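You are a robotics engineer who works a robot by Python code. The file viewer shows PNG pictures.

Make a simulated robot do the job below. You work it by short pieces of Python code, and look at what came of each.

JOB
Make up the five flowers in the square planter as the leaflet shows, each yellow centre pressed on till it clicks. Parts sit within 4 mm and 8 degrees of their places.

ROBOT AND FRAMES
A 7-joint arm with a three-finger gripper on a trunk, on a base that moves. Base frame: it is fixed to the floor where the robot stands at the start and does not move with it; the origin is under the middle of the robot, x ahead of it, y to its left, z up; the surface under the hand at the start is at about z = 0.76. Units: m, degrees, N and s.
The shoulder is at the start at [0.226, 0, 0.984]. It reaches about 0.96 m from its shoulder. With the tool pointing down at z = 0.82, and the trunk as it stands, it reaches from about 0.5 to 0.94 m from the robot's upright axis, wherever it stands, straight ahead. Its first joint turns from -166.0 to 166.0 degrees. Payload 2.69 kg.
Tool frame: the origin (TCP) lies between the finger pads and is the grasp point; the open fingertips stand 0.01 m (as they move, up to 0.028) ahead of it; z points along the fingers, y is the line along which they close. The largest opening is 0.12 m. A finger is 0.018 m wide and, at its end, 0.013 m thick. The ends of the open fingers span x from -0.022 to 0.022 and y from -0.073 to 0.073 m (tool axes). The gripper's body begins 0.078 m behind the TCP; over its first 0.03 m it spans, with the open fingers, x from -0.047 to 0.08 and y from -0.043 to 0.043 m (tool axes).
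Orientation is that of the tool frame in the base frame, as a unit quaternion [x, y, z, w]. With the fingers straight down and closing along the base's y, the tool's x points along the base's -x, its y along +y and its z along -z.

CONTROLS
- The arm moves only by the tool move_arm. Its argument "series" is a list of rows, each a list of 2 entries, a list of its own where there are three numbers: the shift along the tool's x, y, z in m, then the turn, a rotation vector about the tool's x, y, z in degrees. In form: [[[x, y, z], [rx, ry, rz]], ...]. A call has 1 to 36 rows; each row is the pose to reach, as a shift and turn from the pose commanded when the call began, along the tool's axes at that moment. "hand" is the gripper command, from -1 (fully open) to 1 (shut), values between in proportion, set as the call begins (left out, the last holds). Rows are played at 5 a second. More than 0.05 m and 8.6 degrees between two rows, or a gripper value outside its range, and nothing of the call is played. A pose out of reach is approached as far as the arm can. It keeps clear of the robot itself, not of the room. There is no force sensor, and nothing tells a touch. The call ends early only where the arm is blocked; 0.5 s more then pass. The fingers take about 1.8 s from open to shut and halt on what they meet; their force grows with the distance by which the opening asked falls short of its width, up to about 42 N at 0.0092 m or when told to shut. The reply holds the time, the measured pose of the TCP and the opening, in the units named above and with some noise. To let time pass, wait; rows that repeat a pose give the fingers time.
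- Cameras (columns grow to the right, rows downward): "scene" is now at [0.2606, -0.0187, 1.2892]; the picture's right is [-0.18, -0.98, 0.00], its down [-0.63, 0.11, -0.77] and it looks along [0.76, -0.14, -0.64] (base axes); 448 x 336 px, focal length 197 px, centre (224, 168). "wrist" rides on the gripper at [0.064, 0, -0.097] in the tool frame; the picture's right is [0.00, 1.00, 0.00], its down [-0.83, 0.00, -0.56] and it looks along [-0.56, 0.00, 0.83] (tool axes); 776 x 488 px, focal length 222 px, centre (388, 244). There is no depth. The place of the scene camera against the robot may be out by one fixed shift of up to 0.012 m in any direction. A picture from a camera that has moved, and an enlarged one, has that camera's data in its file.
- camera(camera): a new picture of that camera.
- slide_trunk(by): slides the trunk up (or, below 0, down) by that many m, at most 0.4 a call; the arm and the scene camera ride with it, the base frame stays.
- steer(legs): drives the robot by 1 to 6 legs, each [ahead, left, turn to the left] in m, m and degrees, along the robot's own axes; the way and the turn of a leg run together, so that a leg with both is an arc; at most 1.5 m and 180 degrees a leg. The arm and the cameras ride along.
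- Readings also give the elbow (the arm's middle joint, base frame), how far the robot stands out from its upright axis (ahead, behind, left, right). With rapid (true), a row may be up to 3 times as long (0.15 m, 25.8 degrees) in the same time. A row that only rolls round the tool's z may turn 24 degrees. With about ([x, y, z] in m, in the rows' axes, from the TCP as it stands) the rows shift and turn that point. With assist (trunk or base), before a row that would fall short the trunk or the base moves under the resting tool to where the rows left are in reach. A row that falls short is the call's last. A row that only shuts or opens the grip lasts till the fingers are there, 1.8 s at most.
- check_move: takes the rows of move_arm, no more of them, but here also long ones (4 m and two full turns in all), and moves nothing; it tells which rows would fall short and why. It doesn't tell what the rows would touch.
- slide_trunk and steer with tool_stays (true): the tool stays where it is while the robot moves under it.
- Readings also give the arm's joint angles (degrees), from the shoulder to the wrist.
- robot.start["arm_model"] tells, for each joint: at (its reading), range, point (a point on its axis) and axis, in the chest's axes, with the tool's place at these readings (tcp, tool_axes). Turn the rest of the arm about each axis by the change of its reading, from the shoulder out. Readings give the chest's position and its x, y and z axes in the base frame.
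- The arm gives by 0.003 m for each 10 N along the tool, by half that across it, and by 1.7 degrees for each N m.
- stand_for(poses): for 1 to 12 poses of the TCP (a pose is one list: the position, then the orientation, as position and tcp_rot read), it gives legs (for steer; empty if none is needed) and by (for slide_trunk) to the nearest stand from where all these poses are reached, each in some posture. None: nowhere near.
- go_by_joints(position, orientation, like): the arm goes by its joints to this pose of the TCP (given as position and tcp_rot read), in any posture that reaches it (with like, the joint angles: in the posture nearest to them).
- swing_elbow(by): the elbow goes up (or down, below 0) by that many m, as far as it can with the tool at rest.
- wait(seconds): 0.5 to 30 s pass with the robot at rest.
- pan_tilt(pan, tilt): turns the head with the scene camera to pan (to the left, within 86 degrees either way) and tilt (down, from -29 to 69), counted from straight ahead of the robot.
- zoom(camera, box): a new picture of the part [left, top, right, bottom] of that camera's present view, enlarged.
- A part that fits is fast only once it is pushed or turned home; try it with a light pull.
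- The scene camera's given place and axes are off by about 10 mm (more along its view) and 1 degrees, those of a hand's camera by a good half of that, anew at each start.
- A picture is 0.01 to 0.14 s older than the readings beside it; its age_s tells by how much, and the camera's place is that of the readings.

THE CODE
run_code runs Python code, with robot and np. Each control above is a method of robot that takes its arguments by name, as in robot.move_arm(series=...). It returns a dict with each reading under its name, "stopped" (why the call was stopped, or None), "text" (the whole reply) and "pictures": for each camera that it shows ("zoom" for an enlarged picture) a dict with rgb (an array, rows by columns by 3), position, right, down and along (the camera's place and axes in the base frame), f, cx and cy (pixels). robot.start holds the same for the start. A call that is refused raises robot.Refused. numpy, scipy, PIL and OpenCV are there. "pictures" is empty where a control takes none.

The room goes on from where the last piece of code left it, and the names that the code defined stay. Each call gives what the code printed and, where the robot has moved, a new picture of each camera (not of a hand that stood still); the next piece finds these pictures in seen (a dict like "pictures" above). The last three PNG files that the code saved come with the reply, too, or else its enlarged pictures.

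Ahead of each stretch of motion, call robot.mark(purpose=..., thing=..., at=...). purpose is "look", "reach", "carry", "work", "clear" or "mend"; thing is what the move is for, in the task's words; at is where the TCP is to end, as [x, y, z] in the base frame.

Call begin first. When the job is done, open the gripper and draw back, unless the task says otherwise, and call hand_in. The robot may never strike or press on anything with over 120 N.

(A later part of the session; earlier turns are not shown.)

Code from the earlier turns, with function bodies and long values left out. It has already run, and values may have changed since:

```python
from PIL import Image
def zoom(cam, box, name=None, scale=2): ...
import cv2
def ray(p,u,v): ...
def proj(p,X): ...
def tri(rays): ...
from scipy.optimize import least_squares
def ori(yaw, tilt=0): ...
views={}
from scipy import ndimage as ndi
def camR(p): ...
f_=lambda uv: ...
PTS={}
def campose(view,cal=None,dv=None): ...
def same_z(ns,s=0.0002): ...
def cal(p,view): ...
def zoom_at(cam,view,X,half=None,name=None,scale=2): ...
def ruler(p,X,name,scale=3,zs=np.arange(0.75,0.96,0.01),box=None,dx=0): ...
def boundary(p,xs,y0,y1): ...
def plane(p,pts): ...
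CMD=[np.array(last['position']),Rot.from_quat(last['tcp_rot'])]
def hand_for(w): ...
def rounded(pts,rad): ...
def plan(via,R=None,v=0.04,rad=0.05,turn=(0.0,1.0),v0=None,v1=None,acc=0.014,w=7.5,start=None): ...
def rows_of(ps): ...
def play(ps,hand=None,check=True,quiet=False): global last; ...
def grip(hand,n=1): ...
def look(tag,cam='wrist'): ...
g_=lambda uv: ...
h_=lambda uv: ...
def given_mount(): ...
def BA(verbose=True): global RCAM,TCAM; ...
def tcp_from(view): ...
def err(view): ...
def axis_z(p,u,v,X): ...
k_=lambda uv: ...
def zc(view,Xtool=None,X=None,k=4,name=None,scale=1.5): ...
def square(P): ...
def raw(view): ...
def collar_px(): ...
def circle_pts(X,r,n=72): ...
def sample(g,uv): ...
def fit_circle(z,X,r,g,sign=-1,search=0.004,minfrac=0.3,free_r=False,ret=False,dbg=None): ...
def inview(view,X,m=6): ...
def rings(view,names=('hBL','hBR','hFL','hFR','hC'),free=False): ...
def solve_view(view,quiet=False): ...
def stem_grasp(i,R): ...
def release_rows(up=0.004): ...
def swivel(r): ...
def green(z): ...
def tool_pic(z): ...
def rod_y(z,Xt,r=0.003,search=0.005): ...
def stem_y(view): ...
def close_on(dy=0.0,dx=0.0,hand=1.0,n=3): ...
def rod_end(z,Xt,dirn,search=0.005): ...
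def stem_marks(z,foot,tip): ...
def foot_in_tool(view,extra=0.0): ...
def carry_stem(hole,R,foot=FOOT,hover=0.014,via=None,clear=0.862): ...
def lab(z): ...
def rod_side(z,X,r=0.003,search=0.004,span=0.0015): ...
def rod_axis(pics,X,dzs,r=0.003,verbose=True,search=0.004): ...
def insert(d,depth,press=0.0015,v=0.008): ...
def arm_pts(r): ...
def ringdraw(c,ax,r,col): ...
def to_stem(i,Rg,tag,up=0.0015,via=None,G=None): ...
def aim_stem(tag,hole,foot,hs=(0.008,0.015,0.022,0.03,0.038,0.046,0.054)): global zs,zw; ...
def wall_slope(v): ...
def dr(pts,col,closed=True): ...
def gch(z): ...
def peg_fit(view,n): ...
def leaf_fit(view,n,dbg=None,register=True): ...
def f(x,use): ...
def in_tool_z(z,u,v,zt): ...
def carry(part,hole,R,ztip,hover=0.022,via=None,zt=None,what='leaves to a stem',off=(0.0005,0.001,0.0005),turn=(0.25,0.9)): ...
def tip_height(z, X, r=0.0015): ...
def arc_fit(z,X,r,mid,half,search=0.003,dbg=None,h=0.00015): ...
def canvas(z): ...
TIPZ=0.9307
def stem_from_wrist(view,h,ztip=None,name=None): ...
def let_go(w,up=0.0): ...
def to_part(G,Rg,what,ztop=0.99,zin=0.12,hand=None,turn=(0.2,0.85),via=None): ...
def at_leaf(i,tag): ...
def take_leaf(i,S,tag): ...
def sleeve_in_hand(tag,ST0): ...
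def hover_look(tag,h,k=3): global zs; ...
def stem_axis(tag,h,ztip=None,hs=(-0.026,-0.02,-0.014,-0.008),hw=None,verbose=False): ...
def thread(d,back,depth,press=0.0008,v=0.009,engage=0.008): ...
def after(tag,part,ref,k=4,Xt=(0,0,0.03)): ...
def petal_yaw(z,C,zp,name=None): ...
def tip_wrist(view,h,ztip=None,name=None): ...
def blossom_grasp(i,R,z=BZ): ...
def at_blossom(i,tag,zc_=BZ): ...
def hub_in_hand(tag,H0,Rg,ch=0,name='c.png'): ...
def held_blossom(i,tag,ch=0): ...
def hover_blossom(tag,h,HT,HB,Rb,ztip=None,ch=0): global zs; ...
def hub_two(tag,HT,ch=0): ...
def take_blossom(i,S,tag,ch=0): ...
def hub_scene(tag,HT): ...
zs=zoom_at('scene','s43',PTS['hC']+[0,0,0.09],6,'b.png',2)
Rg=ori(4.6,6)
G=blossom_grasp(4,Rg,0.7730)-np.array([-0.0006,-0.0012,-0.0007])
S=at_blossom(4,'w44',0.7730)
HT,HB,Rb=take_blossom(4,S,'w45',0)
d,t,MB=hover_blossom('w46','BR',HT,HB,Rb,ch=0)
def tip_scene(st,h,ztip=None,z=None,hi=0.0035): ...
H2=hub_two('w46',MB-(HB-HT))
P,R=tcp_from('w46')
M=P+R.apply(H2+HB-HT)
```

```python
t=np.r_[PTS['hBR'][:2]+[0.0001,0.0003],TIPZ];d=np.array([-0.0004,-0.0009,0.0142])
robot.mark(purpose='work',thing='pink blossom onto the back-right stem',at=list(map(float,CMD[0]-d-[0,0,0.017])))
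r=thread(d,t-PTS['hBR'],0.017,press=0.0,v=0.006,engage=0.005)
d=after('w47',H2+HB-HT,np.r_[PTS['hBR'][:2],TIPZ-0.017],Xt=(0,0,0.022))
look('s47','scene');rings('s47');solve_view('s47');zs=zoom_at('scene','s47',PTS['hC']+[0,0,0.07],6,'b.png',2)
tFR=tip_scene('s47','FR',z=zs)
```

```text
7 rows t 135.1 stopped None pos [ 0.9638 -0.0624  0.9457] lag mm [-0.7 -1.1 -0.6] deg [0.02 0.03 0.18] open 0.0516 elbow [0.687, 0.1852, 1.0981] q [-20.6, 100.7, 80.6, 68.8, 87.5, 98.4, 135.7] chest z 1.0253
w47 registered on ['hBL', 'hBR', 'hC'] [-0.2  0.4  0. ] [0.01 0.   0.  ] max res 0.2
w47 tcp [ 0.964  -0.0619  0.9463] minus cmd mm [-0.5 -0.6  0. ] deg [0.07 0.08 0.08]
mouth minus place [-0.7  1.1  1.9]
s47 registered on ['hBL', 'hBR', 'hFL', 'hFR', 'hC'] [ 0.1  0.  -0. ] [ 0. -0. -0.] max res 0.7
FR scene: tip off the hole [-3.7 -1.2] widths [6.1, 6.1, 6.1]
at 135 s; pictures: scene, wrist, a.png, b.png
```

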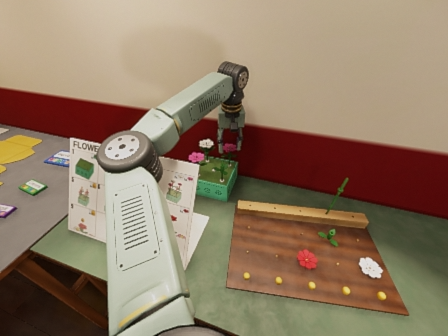

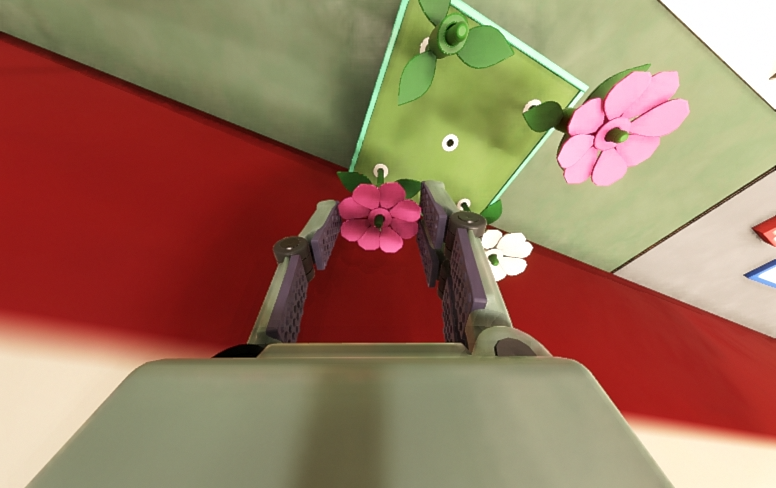

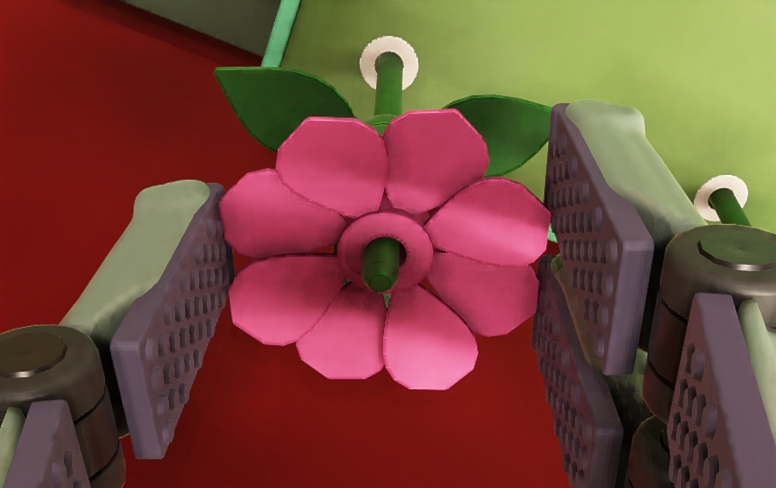

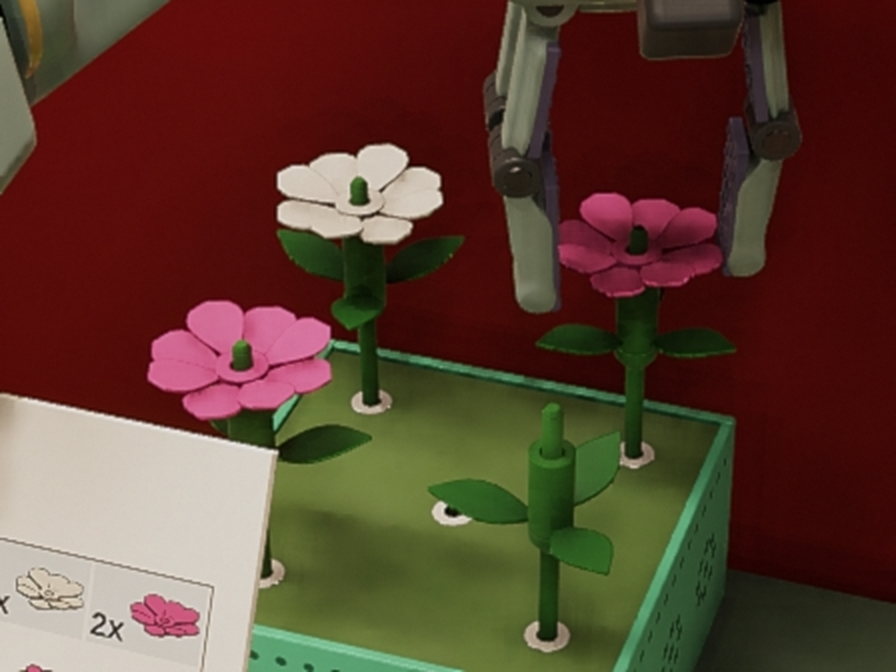

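```python
let_go(0.067)
Rg=ori(-7.3,0);G=blossom_grasp(5,Rg,0.7725)-np.array([-0.0006,-0.0016,-0.0003])
r=to_part(G,Rg,'white blossom for the front right',via=[[0.85,-0.115,0.995],[0.63,-0.27,0.985]],zin=0.14,turn=(0.25,0.85))
S=at_blossom(5,'w48',0.7725)
```

```text
21 rows t 140.9 stopped None pos [ 0.5354 -0.3745  0.7987] lag mm [ 0.1 -0.8 -1.6] deg [ 0.01  0.11 -0.04] open 0.0669 elbow [0.677, -0.0422, 1.0689] q [16.8, 96.5, 94.3, 102.3, 84.3, 84.4, 68.6] chest z 1.0293
swivel 8.3
peg5 [1.1 0.1 0. ] 1.7 0.82
w48 registered on ['peg5'] [-0.8 -0.1 -0.3] [-0.    0.01 -0.  ] max res 0.3
w48 tcp [ 0.5351 -0.3744  0.8002] minus cmd mm [-0.2 -0.8 -0.1] deg [ 0.    0.28 -0.04]
hub off peg [0.1 0.  0.3] 3.45
blossom at fingertip level, in tool [-0.0018 -0.0013  0.0277]
at 141 s; pictures: scene, wrist, a.png
```

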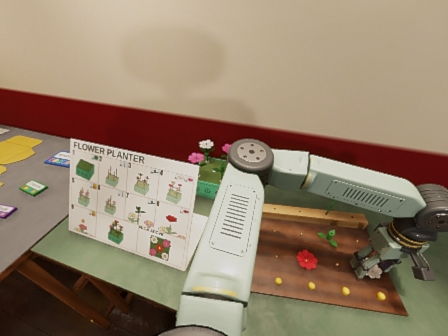

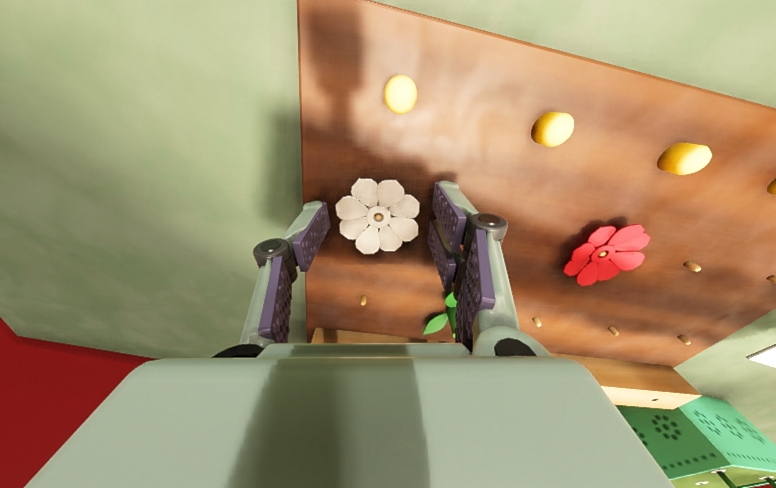

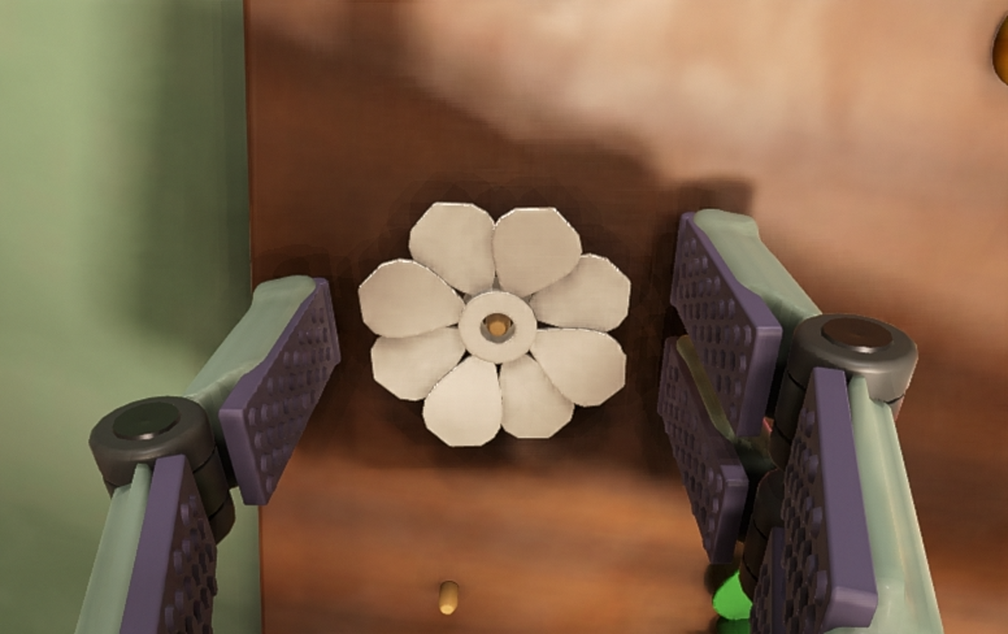

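```python
HT,HB,Rb=take_blossom(5,S,'w49',1);print(HT,HB)
r=carry(HB,'hFR',ori(-5,0),TIPZ,hover=0.015,off=np.array([0.0003-0.0037,0.0013-0.0012,0.0006]),via=[[0.575,-0.315,0.985],[0.66,-0.21,0.987]],zt=0.985,what='white blossom to the front-right stem')
d,t,MB=hover_blossom('w50','FR',HT,HB,Rb,ch=1);H2=hub_two('w50',MB-(HB-HT))
P,R=tcp_from('w50');M=P+R.apply(H2+HB-HT);print('mouth minus hole',((M-PTS['hFR'])*1e3).round(1))
```

```text
4 rows t 142.2 stopped None pos [ 0.5354 -0.3751  0.8001] lag mm [ 0.3 -0.6 -0.2] deg [ 0.01  0.11 -0.04] open 0.0512 elbow [0.6773, -0.044, 1.0641] q [17.0, 96.5, 94.3, 102.1, 84.3, 84.4, 68.6] chest z 1.0293
peg5 [ 1.2 -0.5  0. ] 1.69 0.79
w49 tcp [ 0.5349 -0.3756  0.7998] minus cmd mm [-0.2 -1.1 -0.5] deg [0.06 0.31 0.11]
hub in hand [-0.0018 -0.0005  0.0232] [-0.0015 -0.0005  0.0232] 0.64 0.48 (array([-0.0017, -0.0005,  0.0232]), np.float64(3.43))
[-0.00175002 -0.0005123   0.02315207] [-0.00179266 -0.00051482  0.03095195]
21 rows t 146.8 stopped None pos [ 0.8809 -0.0206  0.9778] lag mm [-0.6 -0.8  0.5] deg [-0.23  0.01  0.07] open 0.0512 elbow [0.6541, 0.2507, 1.1253] q [-32.3, 104.6, 78.1, 85.1, 75.9, 102.5, 128.9] chest z 1.0276
swivel 1.6
w50 registered on ['hFL'] [-0.6 -0.1 -0.3] [-0.    0.02  0.  ] max res 0.3
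w50 tcp [ 0.8806 -0.0209  0.9777] minus cmd mm [-0.9 -1.1  0.5] deg [-0.26  0.09  0.01]
s50 registered on ['hBL', 'hBR', 'hFL', 'hFR', 'hC'] [ 0.  0. -0.] [ 0. -0. -0.] max res 0.6
hub in hand [-0.0018 -0.0005  0.0232] [-0.0017 -0.0004  0.0232] 0.63 0.51 (array([-0.0019, -0.0005,  0.0232]), np.float64(3.54))
FR scene: tip off the hole [-5.5 -0.8] widths [5.7, 5.7, 5.7]
mouth minus hole [ -4.3  -1.1 105.9] minus tip [ 1.3 -0.3 16.1]
hub by two views, in tool [-0.0021 -0.0005  0.0236] 0.02
hub by two views, in tool [-0.0024 -0.0004  0.0241] 0.12
mouth minus hole [ -3.8  -1.1 105. ]
at 147 s; pictures: scene, wrist, b.png, a.png, c.png
```

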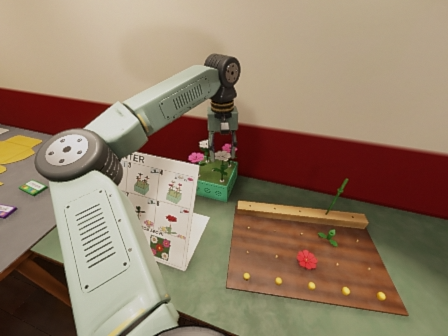

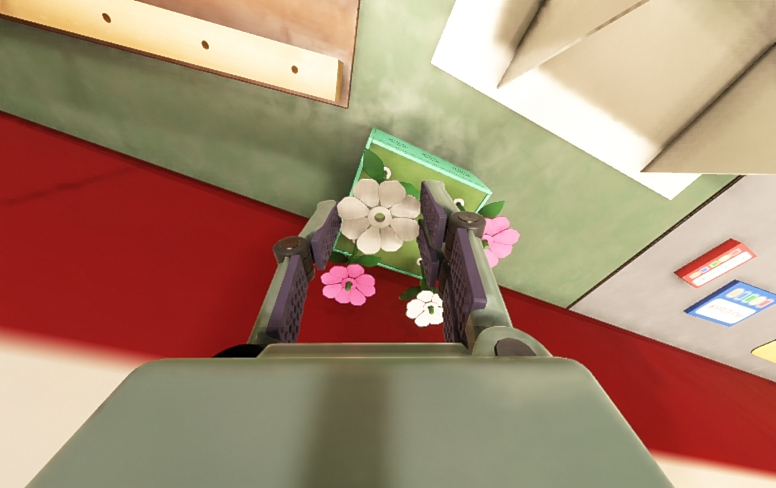

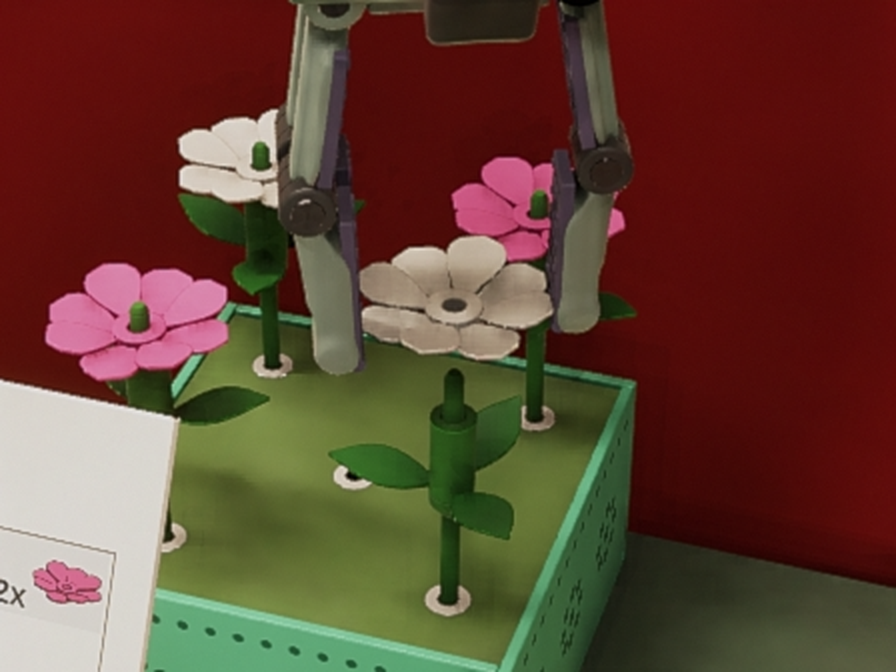

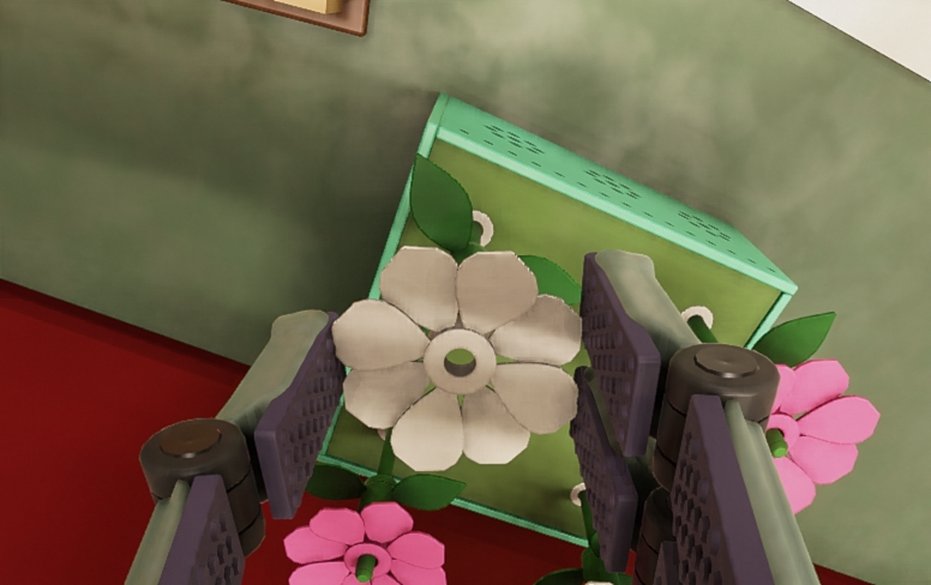

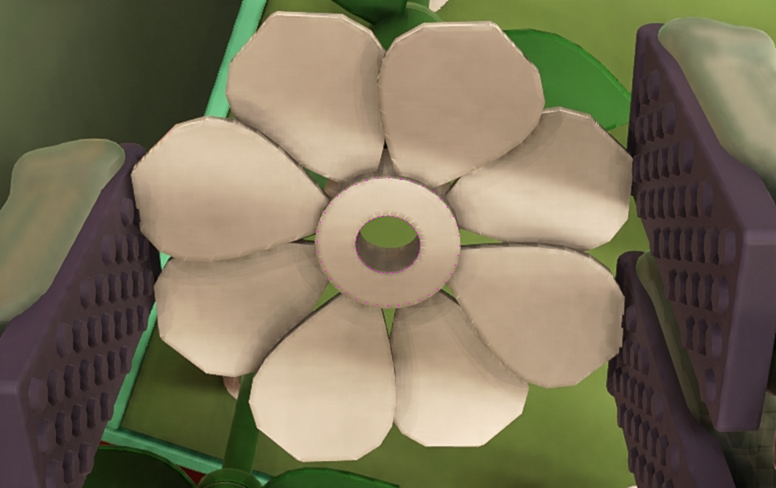

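```python
d=np.array([0.0001,0.0,0.0156])
robot.mark(purpose='work',thing='white blossom onto the front-right stem',at=list(map(float,CMD[0]+[0.0048,0.0013,-0.033])))
r=thread(d,np.array([-0.0048,-0.0013]),0.017,press=-0.0003,v=0.005,engage=0.006)
d=after('w51',H2+HB-HT,np.r_[PTS['hFR'][:2],TIPZ-0.017],Xt=(0,0,0.022))
look('s51','scene');rings('s51');solve_view('s51');zs=zoom_at('scene','s51',PTS['hC']+[0,0,0.07],6,'b.png',2)
for h in ('FR','FL','BL'): tip_scene('s51',h,z=zs)
# the yellow centres' shape
c=cal(zoom('scene',[236,258,311,314],'c.png',3),'s51')
```

```text
8 rows t 148.9 stopped None pos [ 0.8858 -0.0197  0.9452] lag mm [-0.4 -1.2  0.2] deg [-0.12 -0.11 -0.04] open 0.0512 elbow [0.6618, 0.2561, 1.107] q [-32.7, 102.2, 80.2, 86.5, 78.1, 100.1, 129.0] chest z 1.0277
w51 registered on ['hBL', 'hBR'] [-0.3  0.1 -0.2] [ 0.    0.01 -0.  ] max res 0.2
w51 tcp [ 0.8852 -0.0194  0.9457] minus cmd mm [-1.  -0.9  0.7] deg [-0.26 -0.08  0.07]
mouth minus place [0.9 0.4 0.1]
s51 registered on ['hBL', 'hBR', 'hFL', 'hFR', 'hC'] [ 0.1  0.  -0. ] [ 0. -0. -0.] max res 0.5
FR scene: tip off the hole [-1.   0.6] widths [5.9, 6.6, 5.7]
FL scene: tip off the hole [-0.  1.] widths [6.1, 6.6, 5.6]
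BL scene: tip off the hole [-2.4  0. ] widths [5.5, 5.9, 5.8]
at 149 s; pictures: scene, wrist, a.png, b.png, c.png
```

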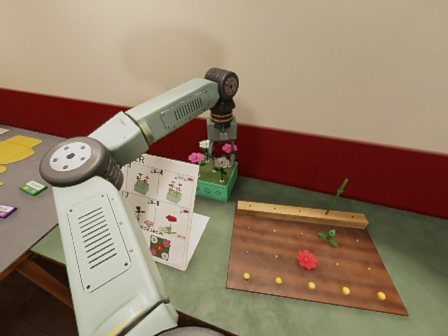

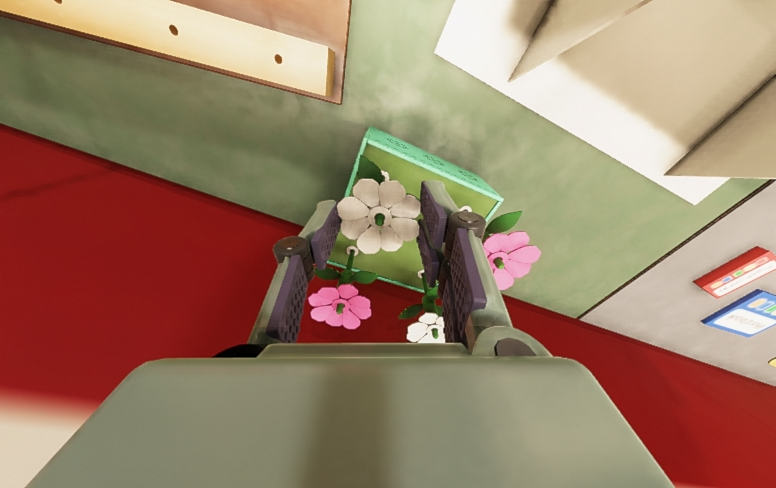

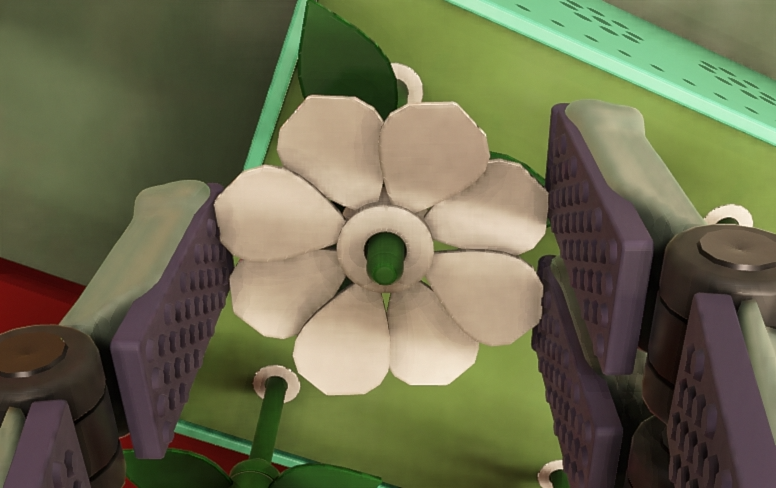

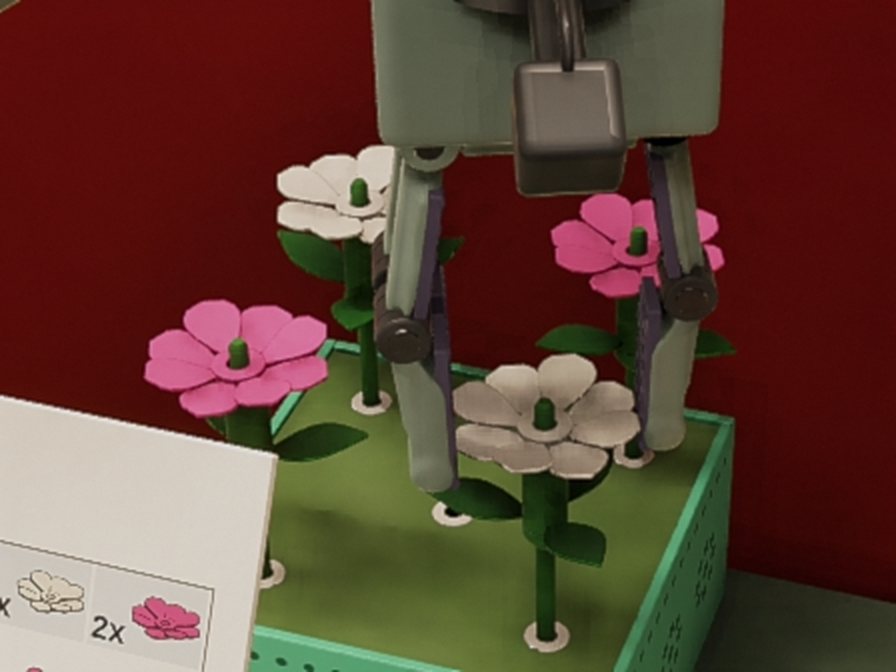

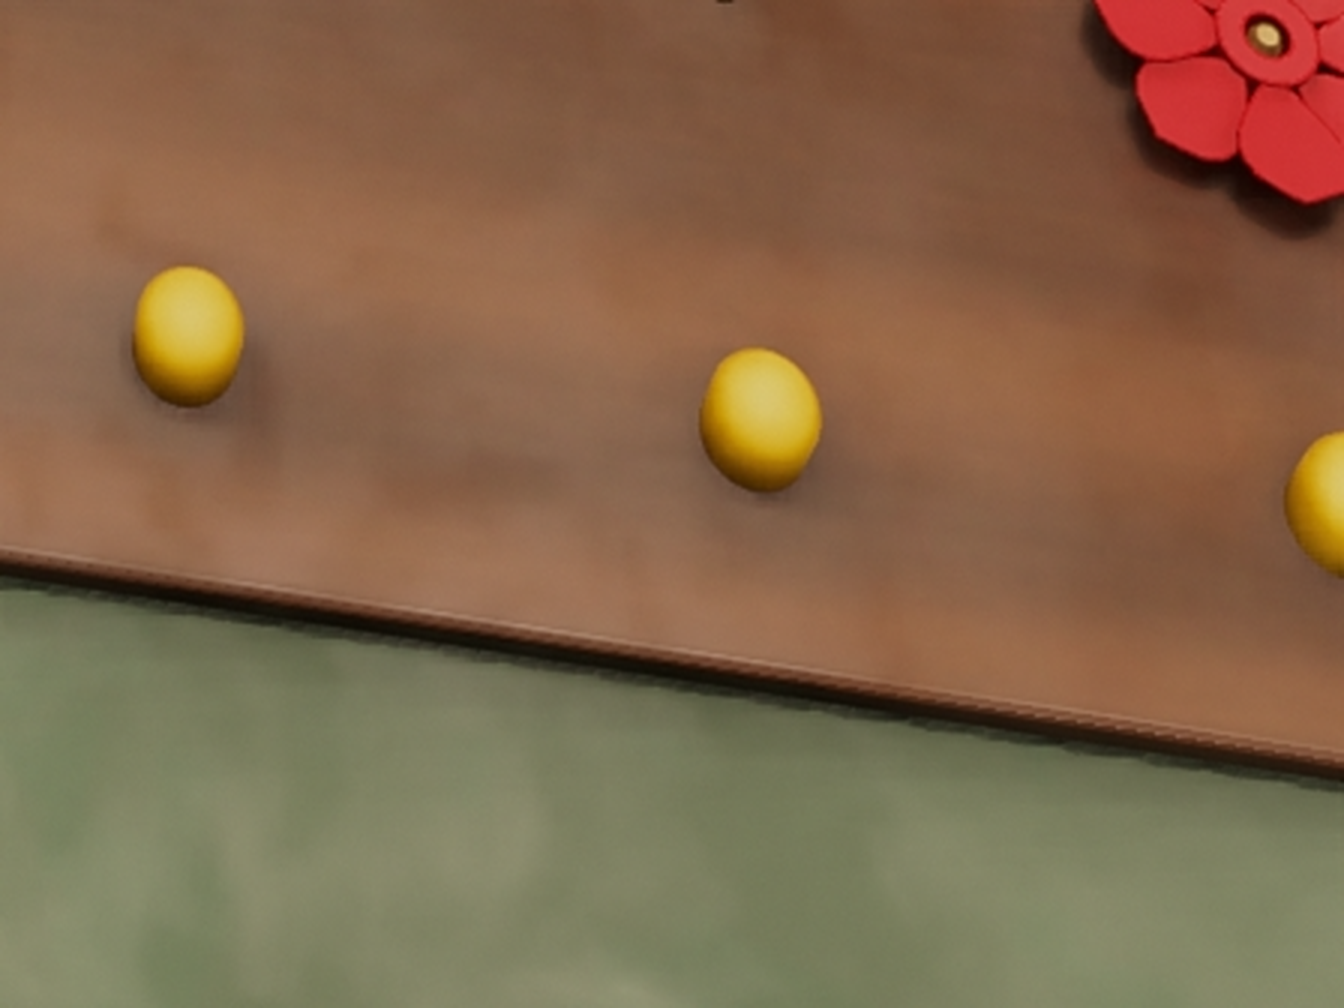

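```python
from scipy.spatial import ConvexHull
def yellow_outline(z,X,rad=0.017):
    a=z['rgb'].astype(float);g=(a[...,1]-a[...,2])/(a[...,0]+8);g=ndi.gaussian_filter(g,0.6)
    c=proj(z,X);px=z['f']/((X-z['position'])@z['along']);out=[]
    for t in np.radians(np.arange(0,360,6)):
        rs=np.arange(0.004*px,rad*px*1.3,0.25);uv=c+np.outer(rs,[np.cos(t),np.sin(t)])
        if uv.min()<1 or uv[:,0].max()>g.shape[1]-1 or uv[:,1].max()>g.shape[0]-1: continue
        d=-np.gradient(ndi.gaussian_filter1d(sample(g,uv),3));out.append(uv[d.argmax()])
    return np.array(out)
def cap_pts(C,r,h1,h2,up=np.array([0,0,1.]),rt=0.0):
    a=np.linspace(0,2*np.pi,36,endpoint=False);u=np.cross(up,[0,1,0.]);u/=np.linalg.norm(u);v=np.cross(up,u);e=np.outer(np.cos(a),u)+np.outer(np.sin(a),v)
    t=np.linspace(0,np.pi/2,9)
    return np.vstack([C+e*r]+[C+e*(rt+(r-rt)*np.cos(s))+up*(h1+(h2-h1)*np.sin(s)) for s in t])
def hull_dist(z,pts3,uv):
    E=ConvexHull(proj(z,pts3)).equations;return (uv@E[:,:2].T+E[:,2]).max(1)
data=[]
for v,ids in (('w1',(1,2,3)),('s1',(1,2,3,4,5)),('w40',(1,2,3)),('w44',(2,3,4)),('w48',(3,4,5)),('w36',(1,)),('w27',(2,))):
    z=cal(views[v],v)
    for i in ids: data.append((z,i,yellow_outline(z,PTS[f'cap{i}'])))
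def f(x):
    out=[]
    for z,i,uv in data:
        C=np.r_[x[4+2*(i-1):6+2*(i-1)],x[3]];px=z['f']/((C-z['position'])@z['along'])
        out+=list(hull_dist(z,cap_pts(C,x[0],x[1],x[2]),uv)/px/0.0003)
    return np.array(out)
x0=np.r_[0.008,0.011,0.018,0.767,np.concatenate([PTS[f'cap{i}'][:2] for i in range(1,6)])]
s=least_squares(f,x0,x_scale=1e-3,loss='cauchy',diff_step=1e-5,max_nfev=25);print(s.x[:4].round(4),np.median(np.abs(s.fun)))
CAPXY={i:s.x[4+2*(i-1):6+2*(i-1)] for i in range(1,6)};print({i:((CAPXY[i]-PTS[f'cap{i}'][:2])*1e3).round(1) for i in CAPXY})
CR,CH1,CH2,CZ=s.x[:4]
zoom('scene',[140,195,165,214],'a.png',2)
```

```text
[0.008  0.0099 0.0159 0.769 ] 0.7613917412548749
{1: array([ 0. , -0.1]), 2: array([ 0.2, -0.1]), 3: array([ 0.2, -0. ]), 4: array([0. , 0.2]), 5: array([-0.1,  0.5])}
at 149 s; pictures: a.png
```

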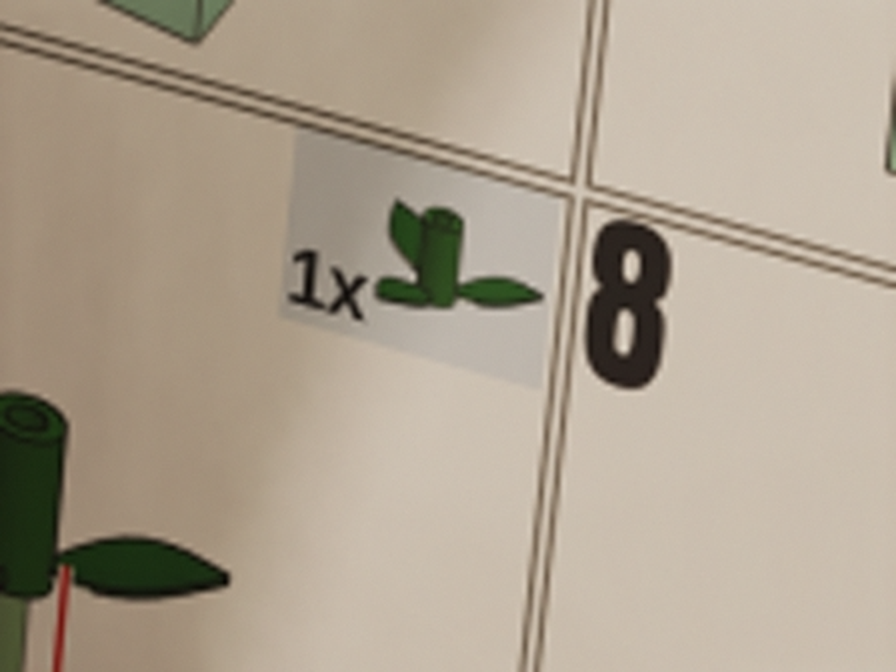

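```python
let_go(0.067)
CZ=0.7686;CH1=0.0103;CH2=0.0163
CG=np.array([-0.0021,0.0001,0.0325])   # the cap's mouth in tool axes when gripped
def cap_grasp(i,R): return np.r_[CAPXY[i],CZ]-R.apply(CG)
def cap_fit(z,C0,up=np.array([0,0,1.]),mask=None,dbg=None,free_z=False):
    uv=yellow_outline(z,C0+up*0.008,0.013);px=z['f']/((C0-z['position'])@z['along'])
    if mask is not None: uv=uv[mask(uv)]
    e1=np.cross(up,[0,1,0.]);e1/=np.linalg.norm(e1);e2=np.cross(up,e1)
    s=least_squares(lambda x:hull_dist(z,cap_pts(C0+e1*x[0]+e2*x[1],CR,CH1,CH2,up),uv)/px/0.0002,np.zeros(2)+1e-4,x_scale=1e-3,loss='cauchy',diff_step=1e-2)
    C=C0+e1*s.x[0]+e2*s.x[1]
    if dbg:
        im=canvas(z);q=proj(z,cap_pts(C,CR,CH1,CH2,up));cv2.polylines(im,[(q[ConvexHull(q).vertices]*2).astype(np.int32)],True,(255,0,255),1)
        for u,v in uv*2: cv2.circle(im,(int(u),int(v)),2,(0,255,255),-1)
        Image.fromarray(im).resize((1086,683)).save(dbg)
    return C,(np.abs(s.fun)<1.5).mean()
def at_cap(i,tag):
    look(tag)
    for j in (i,i+1,i-1):
        if 1<=j<=5 and inview(tag,PTS[f'peg{j}'],20): peg_fit(tag,f'peg{j}')
    solve_view(tag);P,R=err(tag)
    z=zc(tag,X=np.r_[CAPXY[i],CZ+0.008],k=6);C,q=cap_fit(z,np.r_[CAPXY[i],CZ],dbg='a.png')
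    S=R.inv().apply(C-P);print('cap off its mapped place',((C[:2]-CAPXY[i])*1e3).round(1),round(q,2),'mouth in tool',S.round(4));return S
Rg=ori(62.5,0);G=cap_grasp(2,Rg)-np.array([-0.0006,-0.0013,-0.0004])
r=to_part(G,Rg,'yellow centre for the front left',via=[[0.76,-0.065,0.99]],zin=0.14,hand=None)  if False else None
# the fingers narrow on the way, once they are above the blossom
P=CMD[0];ps=plan([np.r_[P[:2],0.995],[0.76,-0.065,0.99],G+[0,0,0.14],G],Rg,rad=0.04,turn=(0.2,0.85),v0=0.008)
k=[i for i,(p,R) in enumerate(ps) if p[2]>0.975][0];print(k,len(ps),[p.round(3) for p,R in ps[:5]])
```

```text
1 17 [array([ 0.886, -0.019,  0.96 ]), array([ 0.879, -0.021,  0.987]), array([ 0.844, -0.034,  0.993]), array([ 0.806, -0.048,  0.992]), array([ 0.768, -0.061,  0.989])]
at 150 s; pictures: scene, wrist
```

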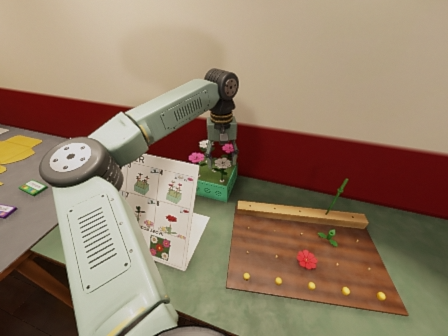

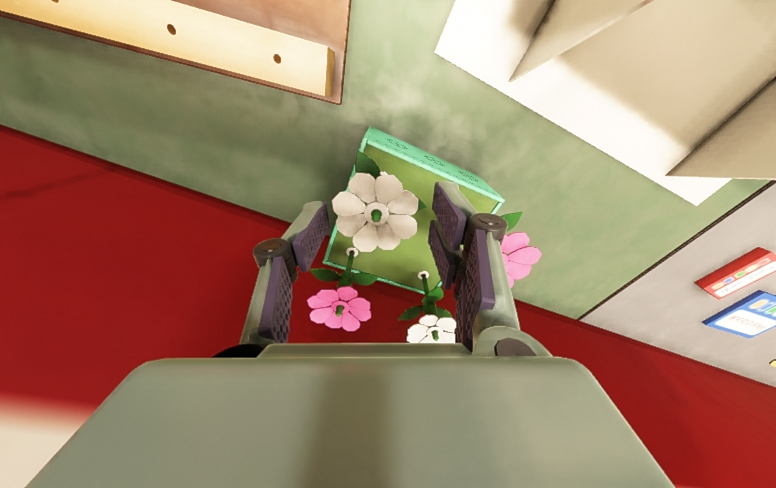

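```python
r=to_part(G,Rg,'yellow centre for the front left',via=[[0.76,-0.065,0.99]],zin=0.14)
S=at_cap(2,'w52')
```

```text
17 rows t 154.1 stopped None pos [ 0.548  -0.116   0.8011] lag mm [-0.7 -0.6 -0.4] deg [0.29 0.18 0.02] open 0.0666 elbow [0.6775, 0.2122, 1.1047] q [-25.6, 102.8, 91.9, 143.3, 83.4, 78.8, 0.7] chest z 1.0254
swivel 12.9
peg2 [1.3 0.4 0. ] 1.67 0.88
peg3 [1.1 0.3 0. ] 1.72 0.57
peg1 [1.2 0.4 0. ] 1.76 0.91
w52 registered on ['peg2', 'peg3', 'peg1'] [-1.  -0.3 -0.1] [-0.01  0.01  0.  ] max res 0.4
w52 tcp [ 0.5473 -0.1164  0.8014] minus cmd mm [-1.3 -0.9 -0.1] deg [0.3 0.2 0. ]
cap off its mapped place [-0.6 -0.5] 0.72 mouth in tool [-0.0013 -0.0006  0.0328]
at 154 s; pictures: scene, wrist, a.png
```

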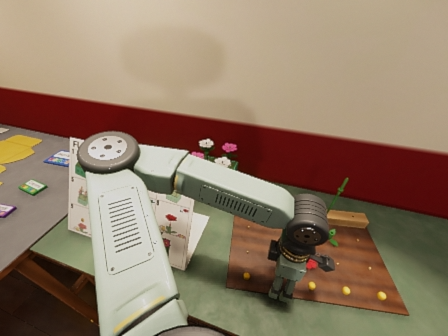

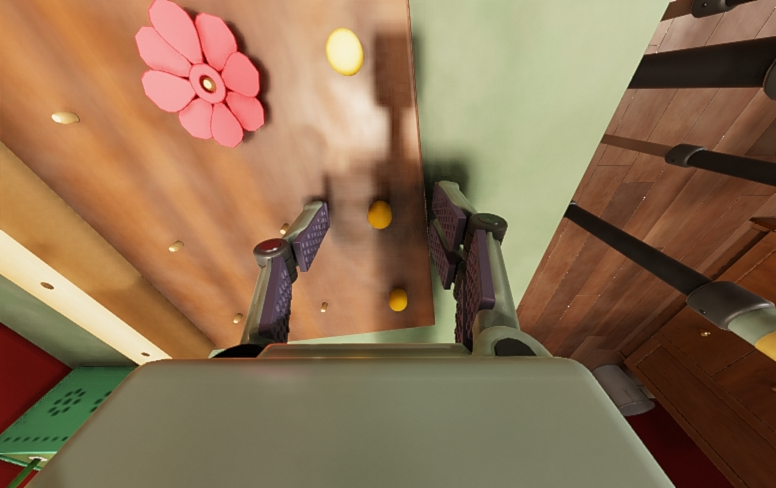

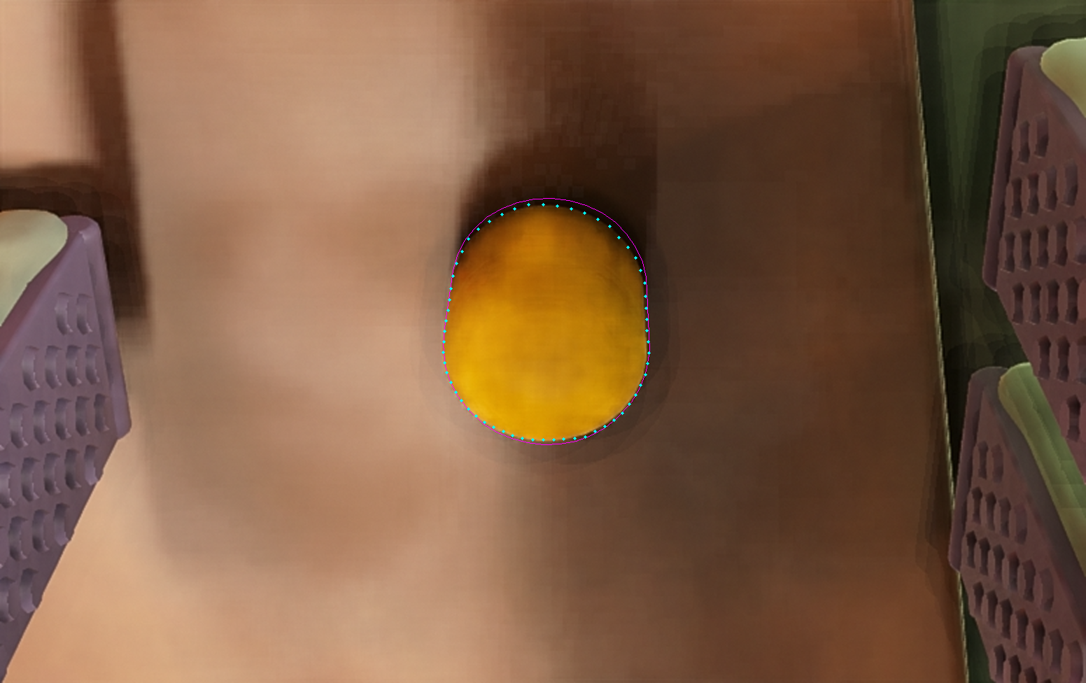

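```python
r=close_on(-0.0007,0.0004,n=5)
look('w53');z=zc('w53',CG-[0,0,0.008],k=6,name='a.png',scale=1.5)
look('s53','scene');P,R=tcp_from('w53');zs=zoom_at('scene','s53',P+R.apply(CG),6,'b.png',2)
```

```text
5 rows t 156.3 stopped None pos [ 0.5484 -0.1177  0.8012] lag mm [-0.7 -1.6 -0.3] deg [0.29 0.18 0.02] open 0.0158 elbow [0.6775, 0.2122, 1.1047] q [-25.5, 102.8, 91.9, 143.0, 83.4, 78.8, 0.8] chest z 1.0254
at 156 s; pictures: scene, wrist, a.png, b.png
```

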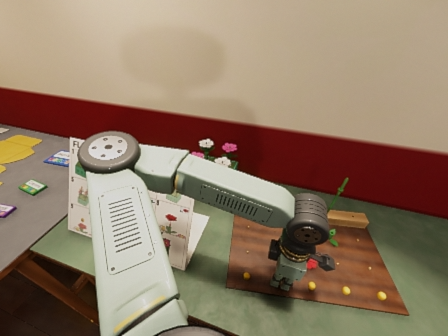

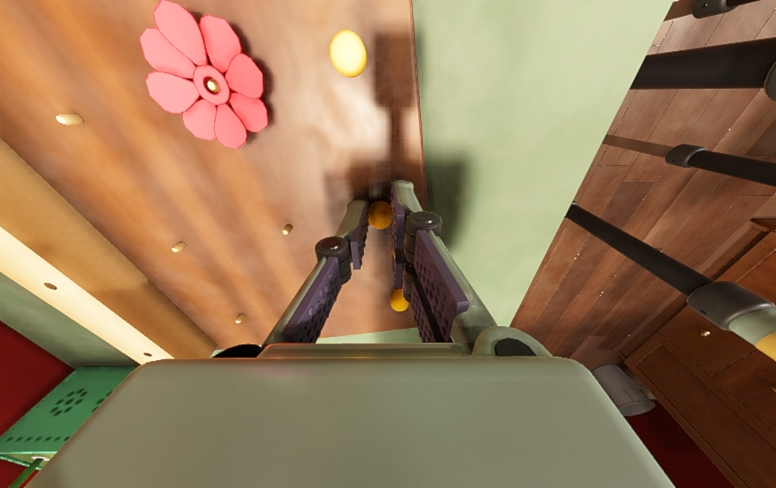

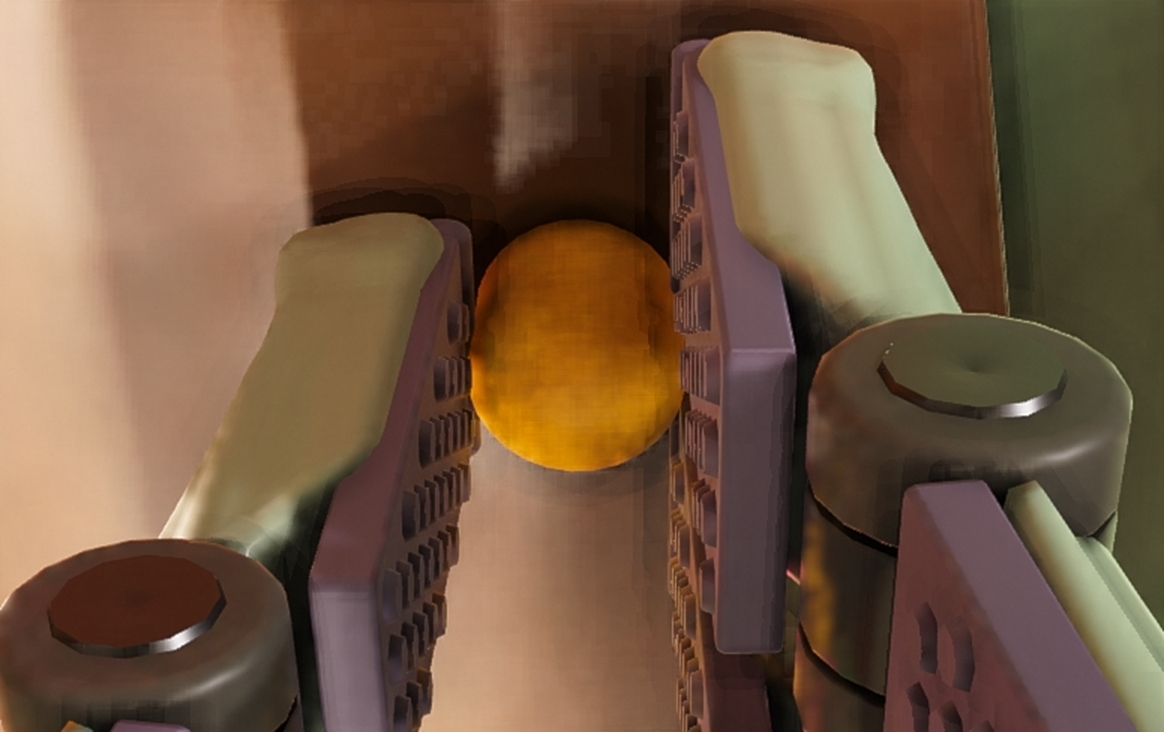

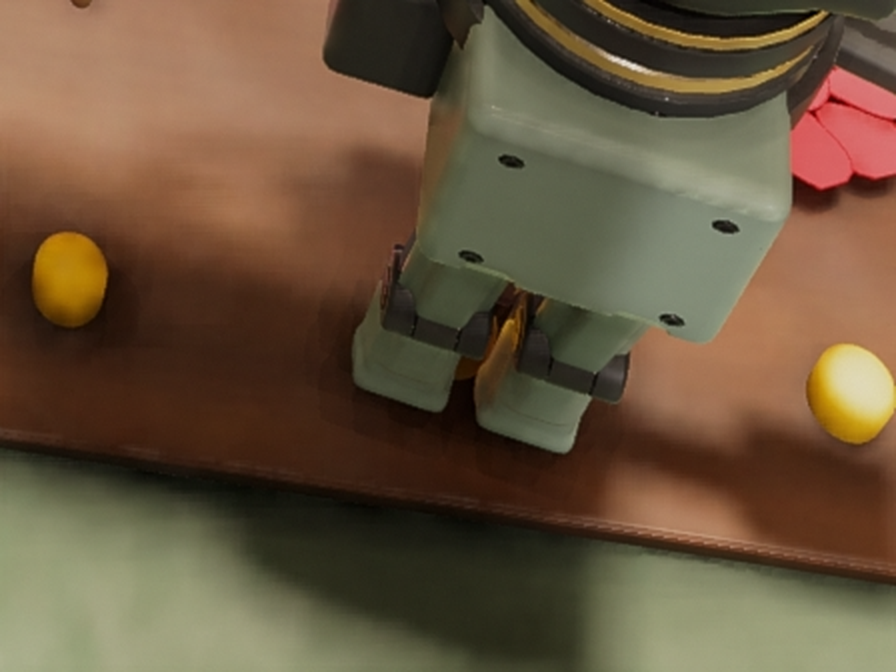

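```python
CM=np.array([-0.002,0.0,0.0327])
r=carry(CM,'hFL',ori(62.5,0),TIPZ,hover=0.024,off=np.array([0.0007,0.0017+0.001,0.0005]),via=[[0.61,-0.10,0.985],[0.80,-0.035,0.992]],zt=0.991,what='yellow centre to the front-left flower')
P,R=hover_look('w54','FL',k=5)
```

```text
20 rows t 160.8 stopped None pos [0.9308 0.0622 0.9872] lag mm [ 1.  -1.4 -0.7] deg [ 0.1   0.06 -0.14] open 0.0158 elbow [0.6448, 0.2698, 1.1289] q [-35.4, 105.2, 79.5, 73.9, 77.9, 104.1, 76.1] chest z 1.0278
swivel 1.4
w54 registered on ['hBL', 'hBR', 'hC'] [-0.9 -0.4 -0.8] [-0.01  0.03  0.  ] max res 0.5
w54 tcp [0.9297 0.0618 0.9877] minus cmd mm [-0.1 -1.8 -0.2] deg [ 0.17  0.13 -0.07]
s54 registered on ['hBL', 'hBR', 'hFL', 'hFR', 'hC'] [ 0.1  0.  -0. ] [ 0. -0.  0.] max res 0.5
at 161 s; pictures: scene, wrist, b.png, a.png
```

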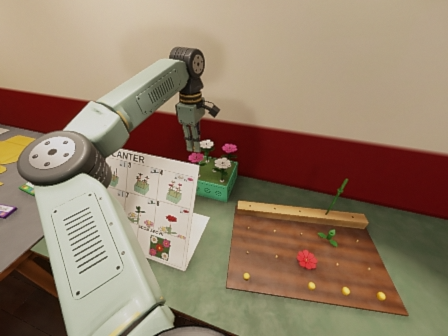

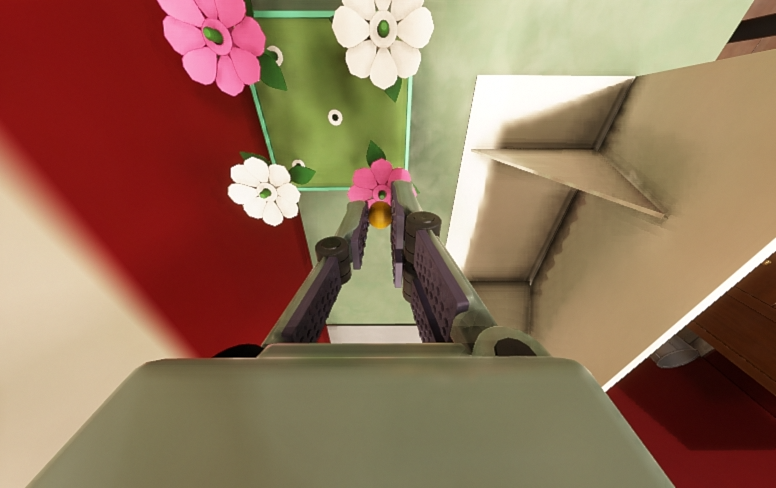

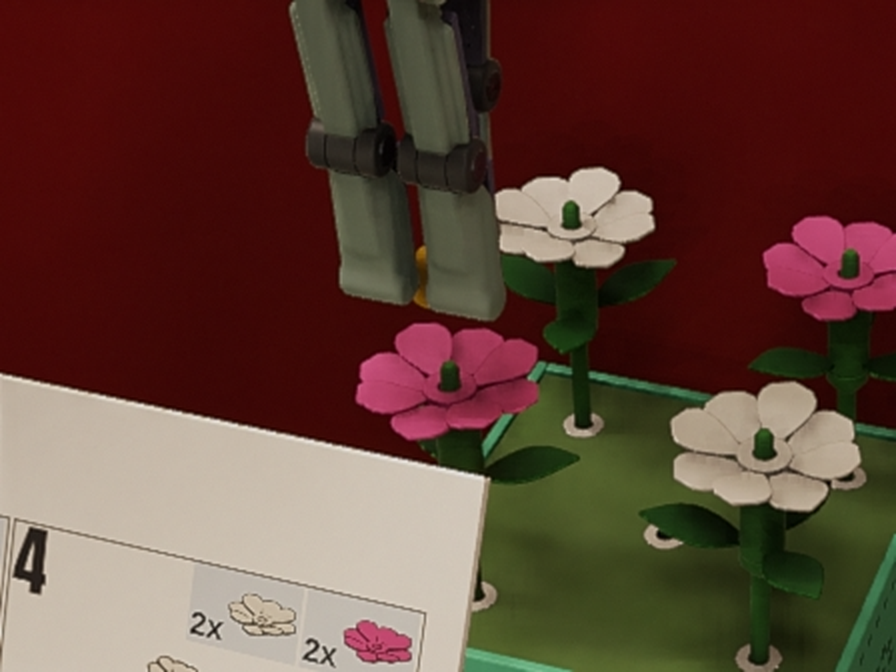

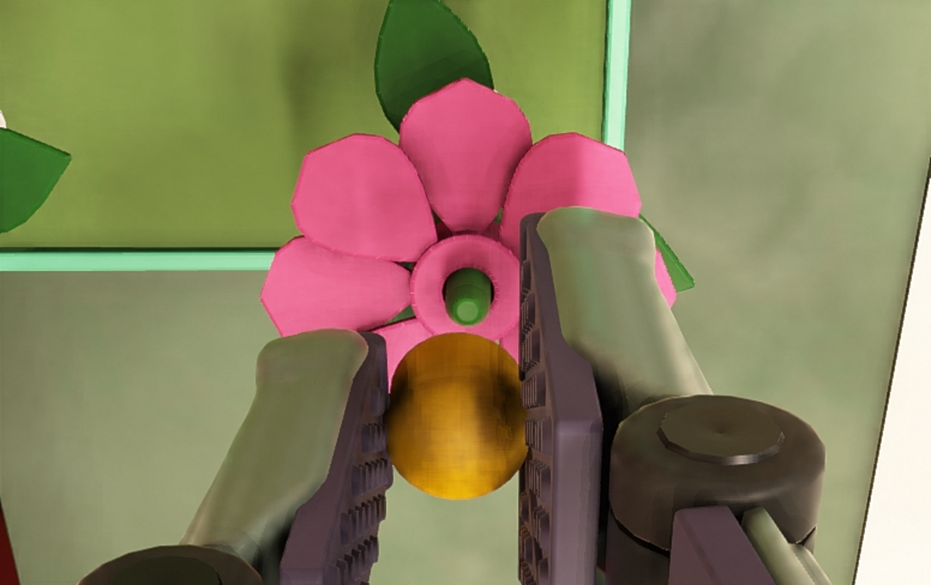

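```python
def cap_in_hand(tag,C0,up=np.array([0,0,-1.]),dbg=None):
    z=tool_pic(zc(tag,C0-[0,0,0.008],k=6))
    a,s1_=arc_fit(z,C0,0.0080,0,50,search=0.002)
    b,s2_=arc_fit(z,C0-[0,0,CH1],0.0080,180,45,search=0.003)
    print('cap in hand: mouth rim',a.round(4),round(s1_,2),'far outline',b.round(4),round(s2_,2));return a,b
def tip_two(tag,h,ztip=None):
    ztip=ztip or TIPZ;X=np.r_[PTS['h'+h][:2],ztip];st='s'+tag[1:]
    zw=zc(tag,X=X,k=6);v=X-zw['position'];hd_=np.degrees(np.arctan2(v[1],v[0]))
    im=canvas(zw)
    a,sa=arc_fit(zw,X-[0,0,0.0033],0.00295,hd_,110,search=0.005,dbg=im)
    hb,sh=arc_fit(zw,np.r_[a[:2],ztip-0.009],0.0078,hd_+180,70,search=0.002,dbg=im)
    z=zoom_at('scene',st,X-[0,0,0.02],6)
    o=[rod_side(z,np.r_[a[:2],ztip+dz],0.003,0.003,span=0.0007) for dz in (-0.0035,-0.005,-0.0065)];n=o[0][1];lat=np.median([n@(q[0]-a) for q in o])
    u=np.r_[v[:2],0]/np.hypot(*v[:2]);b=a+u*lat/(n@u) if abs(n@u)>0.4 else a
    print(h,'tip: wrist',((a-X)[:2]*1e3).round(1),round(sa,2),'hub',((hb-X)[:2]*1e3).round(1),'with scene',((b-X)[:2]*1e3).round(1),'widths',[round(float(q[2])*1e3,1) for q in o])
    c=proj(zw,a)*2;Image.fromarray(im).crop((int(c[0])-250,int(c[1])-250,int(c[0])+250,int(c[1])+250)).save('c.png')
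    return np.r_[(a[:2]+b[:2])/2,ztip]
a,b=cap_in_hand('w54',CM);t=tip_two('w54','FL')
P,R=tcp_from('w54');print('mouth minus tip',((P+R.apply(a)-t)*1e3).round(1))
for h in ('FL','FR','BL','BR'):
    X=np.r_[PTS['h'+h][:2],TIPZ-0.009];zw=zc('w54',X=X,k=6);p,s1_=arc_fit(zw,X,0.0078,0,180,search=0.005)
    z=zoom_at('scene','s54',X,6);q,s2_=arc_fit(z,p,0.0078,180,100,search=0.003)
    Y,res=tri([ray(zw,*proj(zw,p)),ray(z,*proj(z,q))]);print(h,'hub',((Y-PTS['h'+h])*1e3).round(1),Y[2].round(4),round(res[0]*1e3,2))
t=tip_two('w54','FL')
```

```text
cap in hand: mouth rim [-0.0021 -0.0003  0.0327] 0.72 far outline [-0.0018 -0.0002  0.0224] 0.6
FL tip: wrist [0.2 1.1] 0.54 hub [0.3 1.3] with scene [-0.   0.7] widths [5.7, 5.7, 6.3]
mouth minus tip [ 0.7  0.1 24.3]
FL hub [ 0.2  1.1 81.8] 0.9226 0.07
FR hub [-3.6 -1.  81.7] 0.9226 0.02
BL hub [-1.5  0.1 81.8] 0.9226 0.11
BR hub [-0.7  0.8 81.8] 0.9227 0.15
FL tip: wrist [0.2 1.1] 0.55 hub [0.3 1.3] with scene [-0.   0.7] widths [5.7, 5.7, 6.3]
at 161 s; pictures: c.png
```

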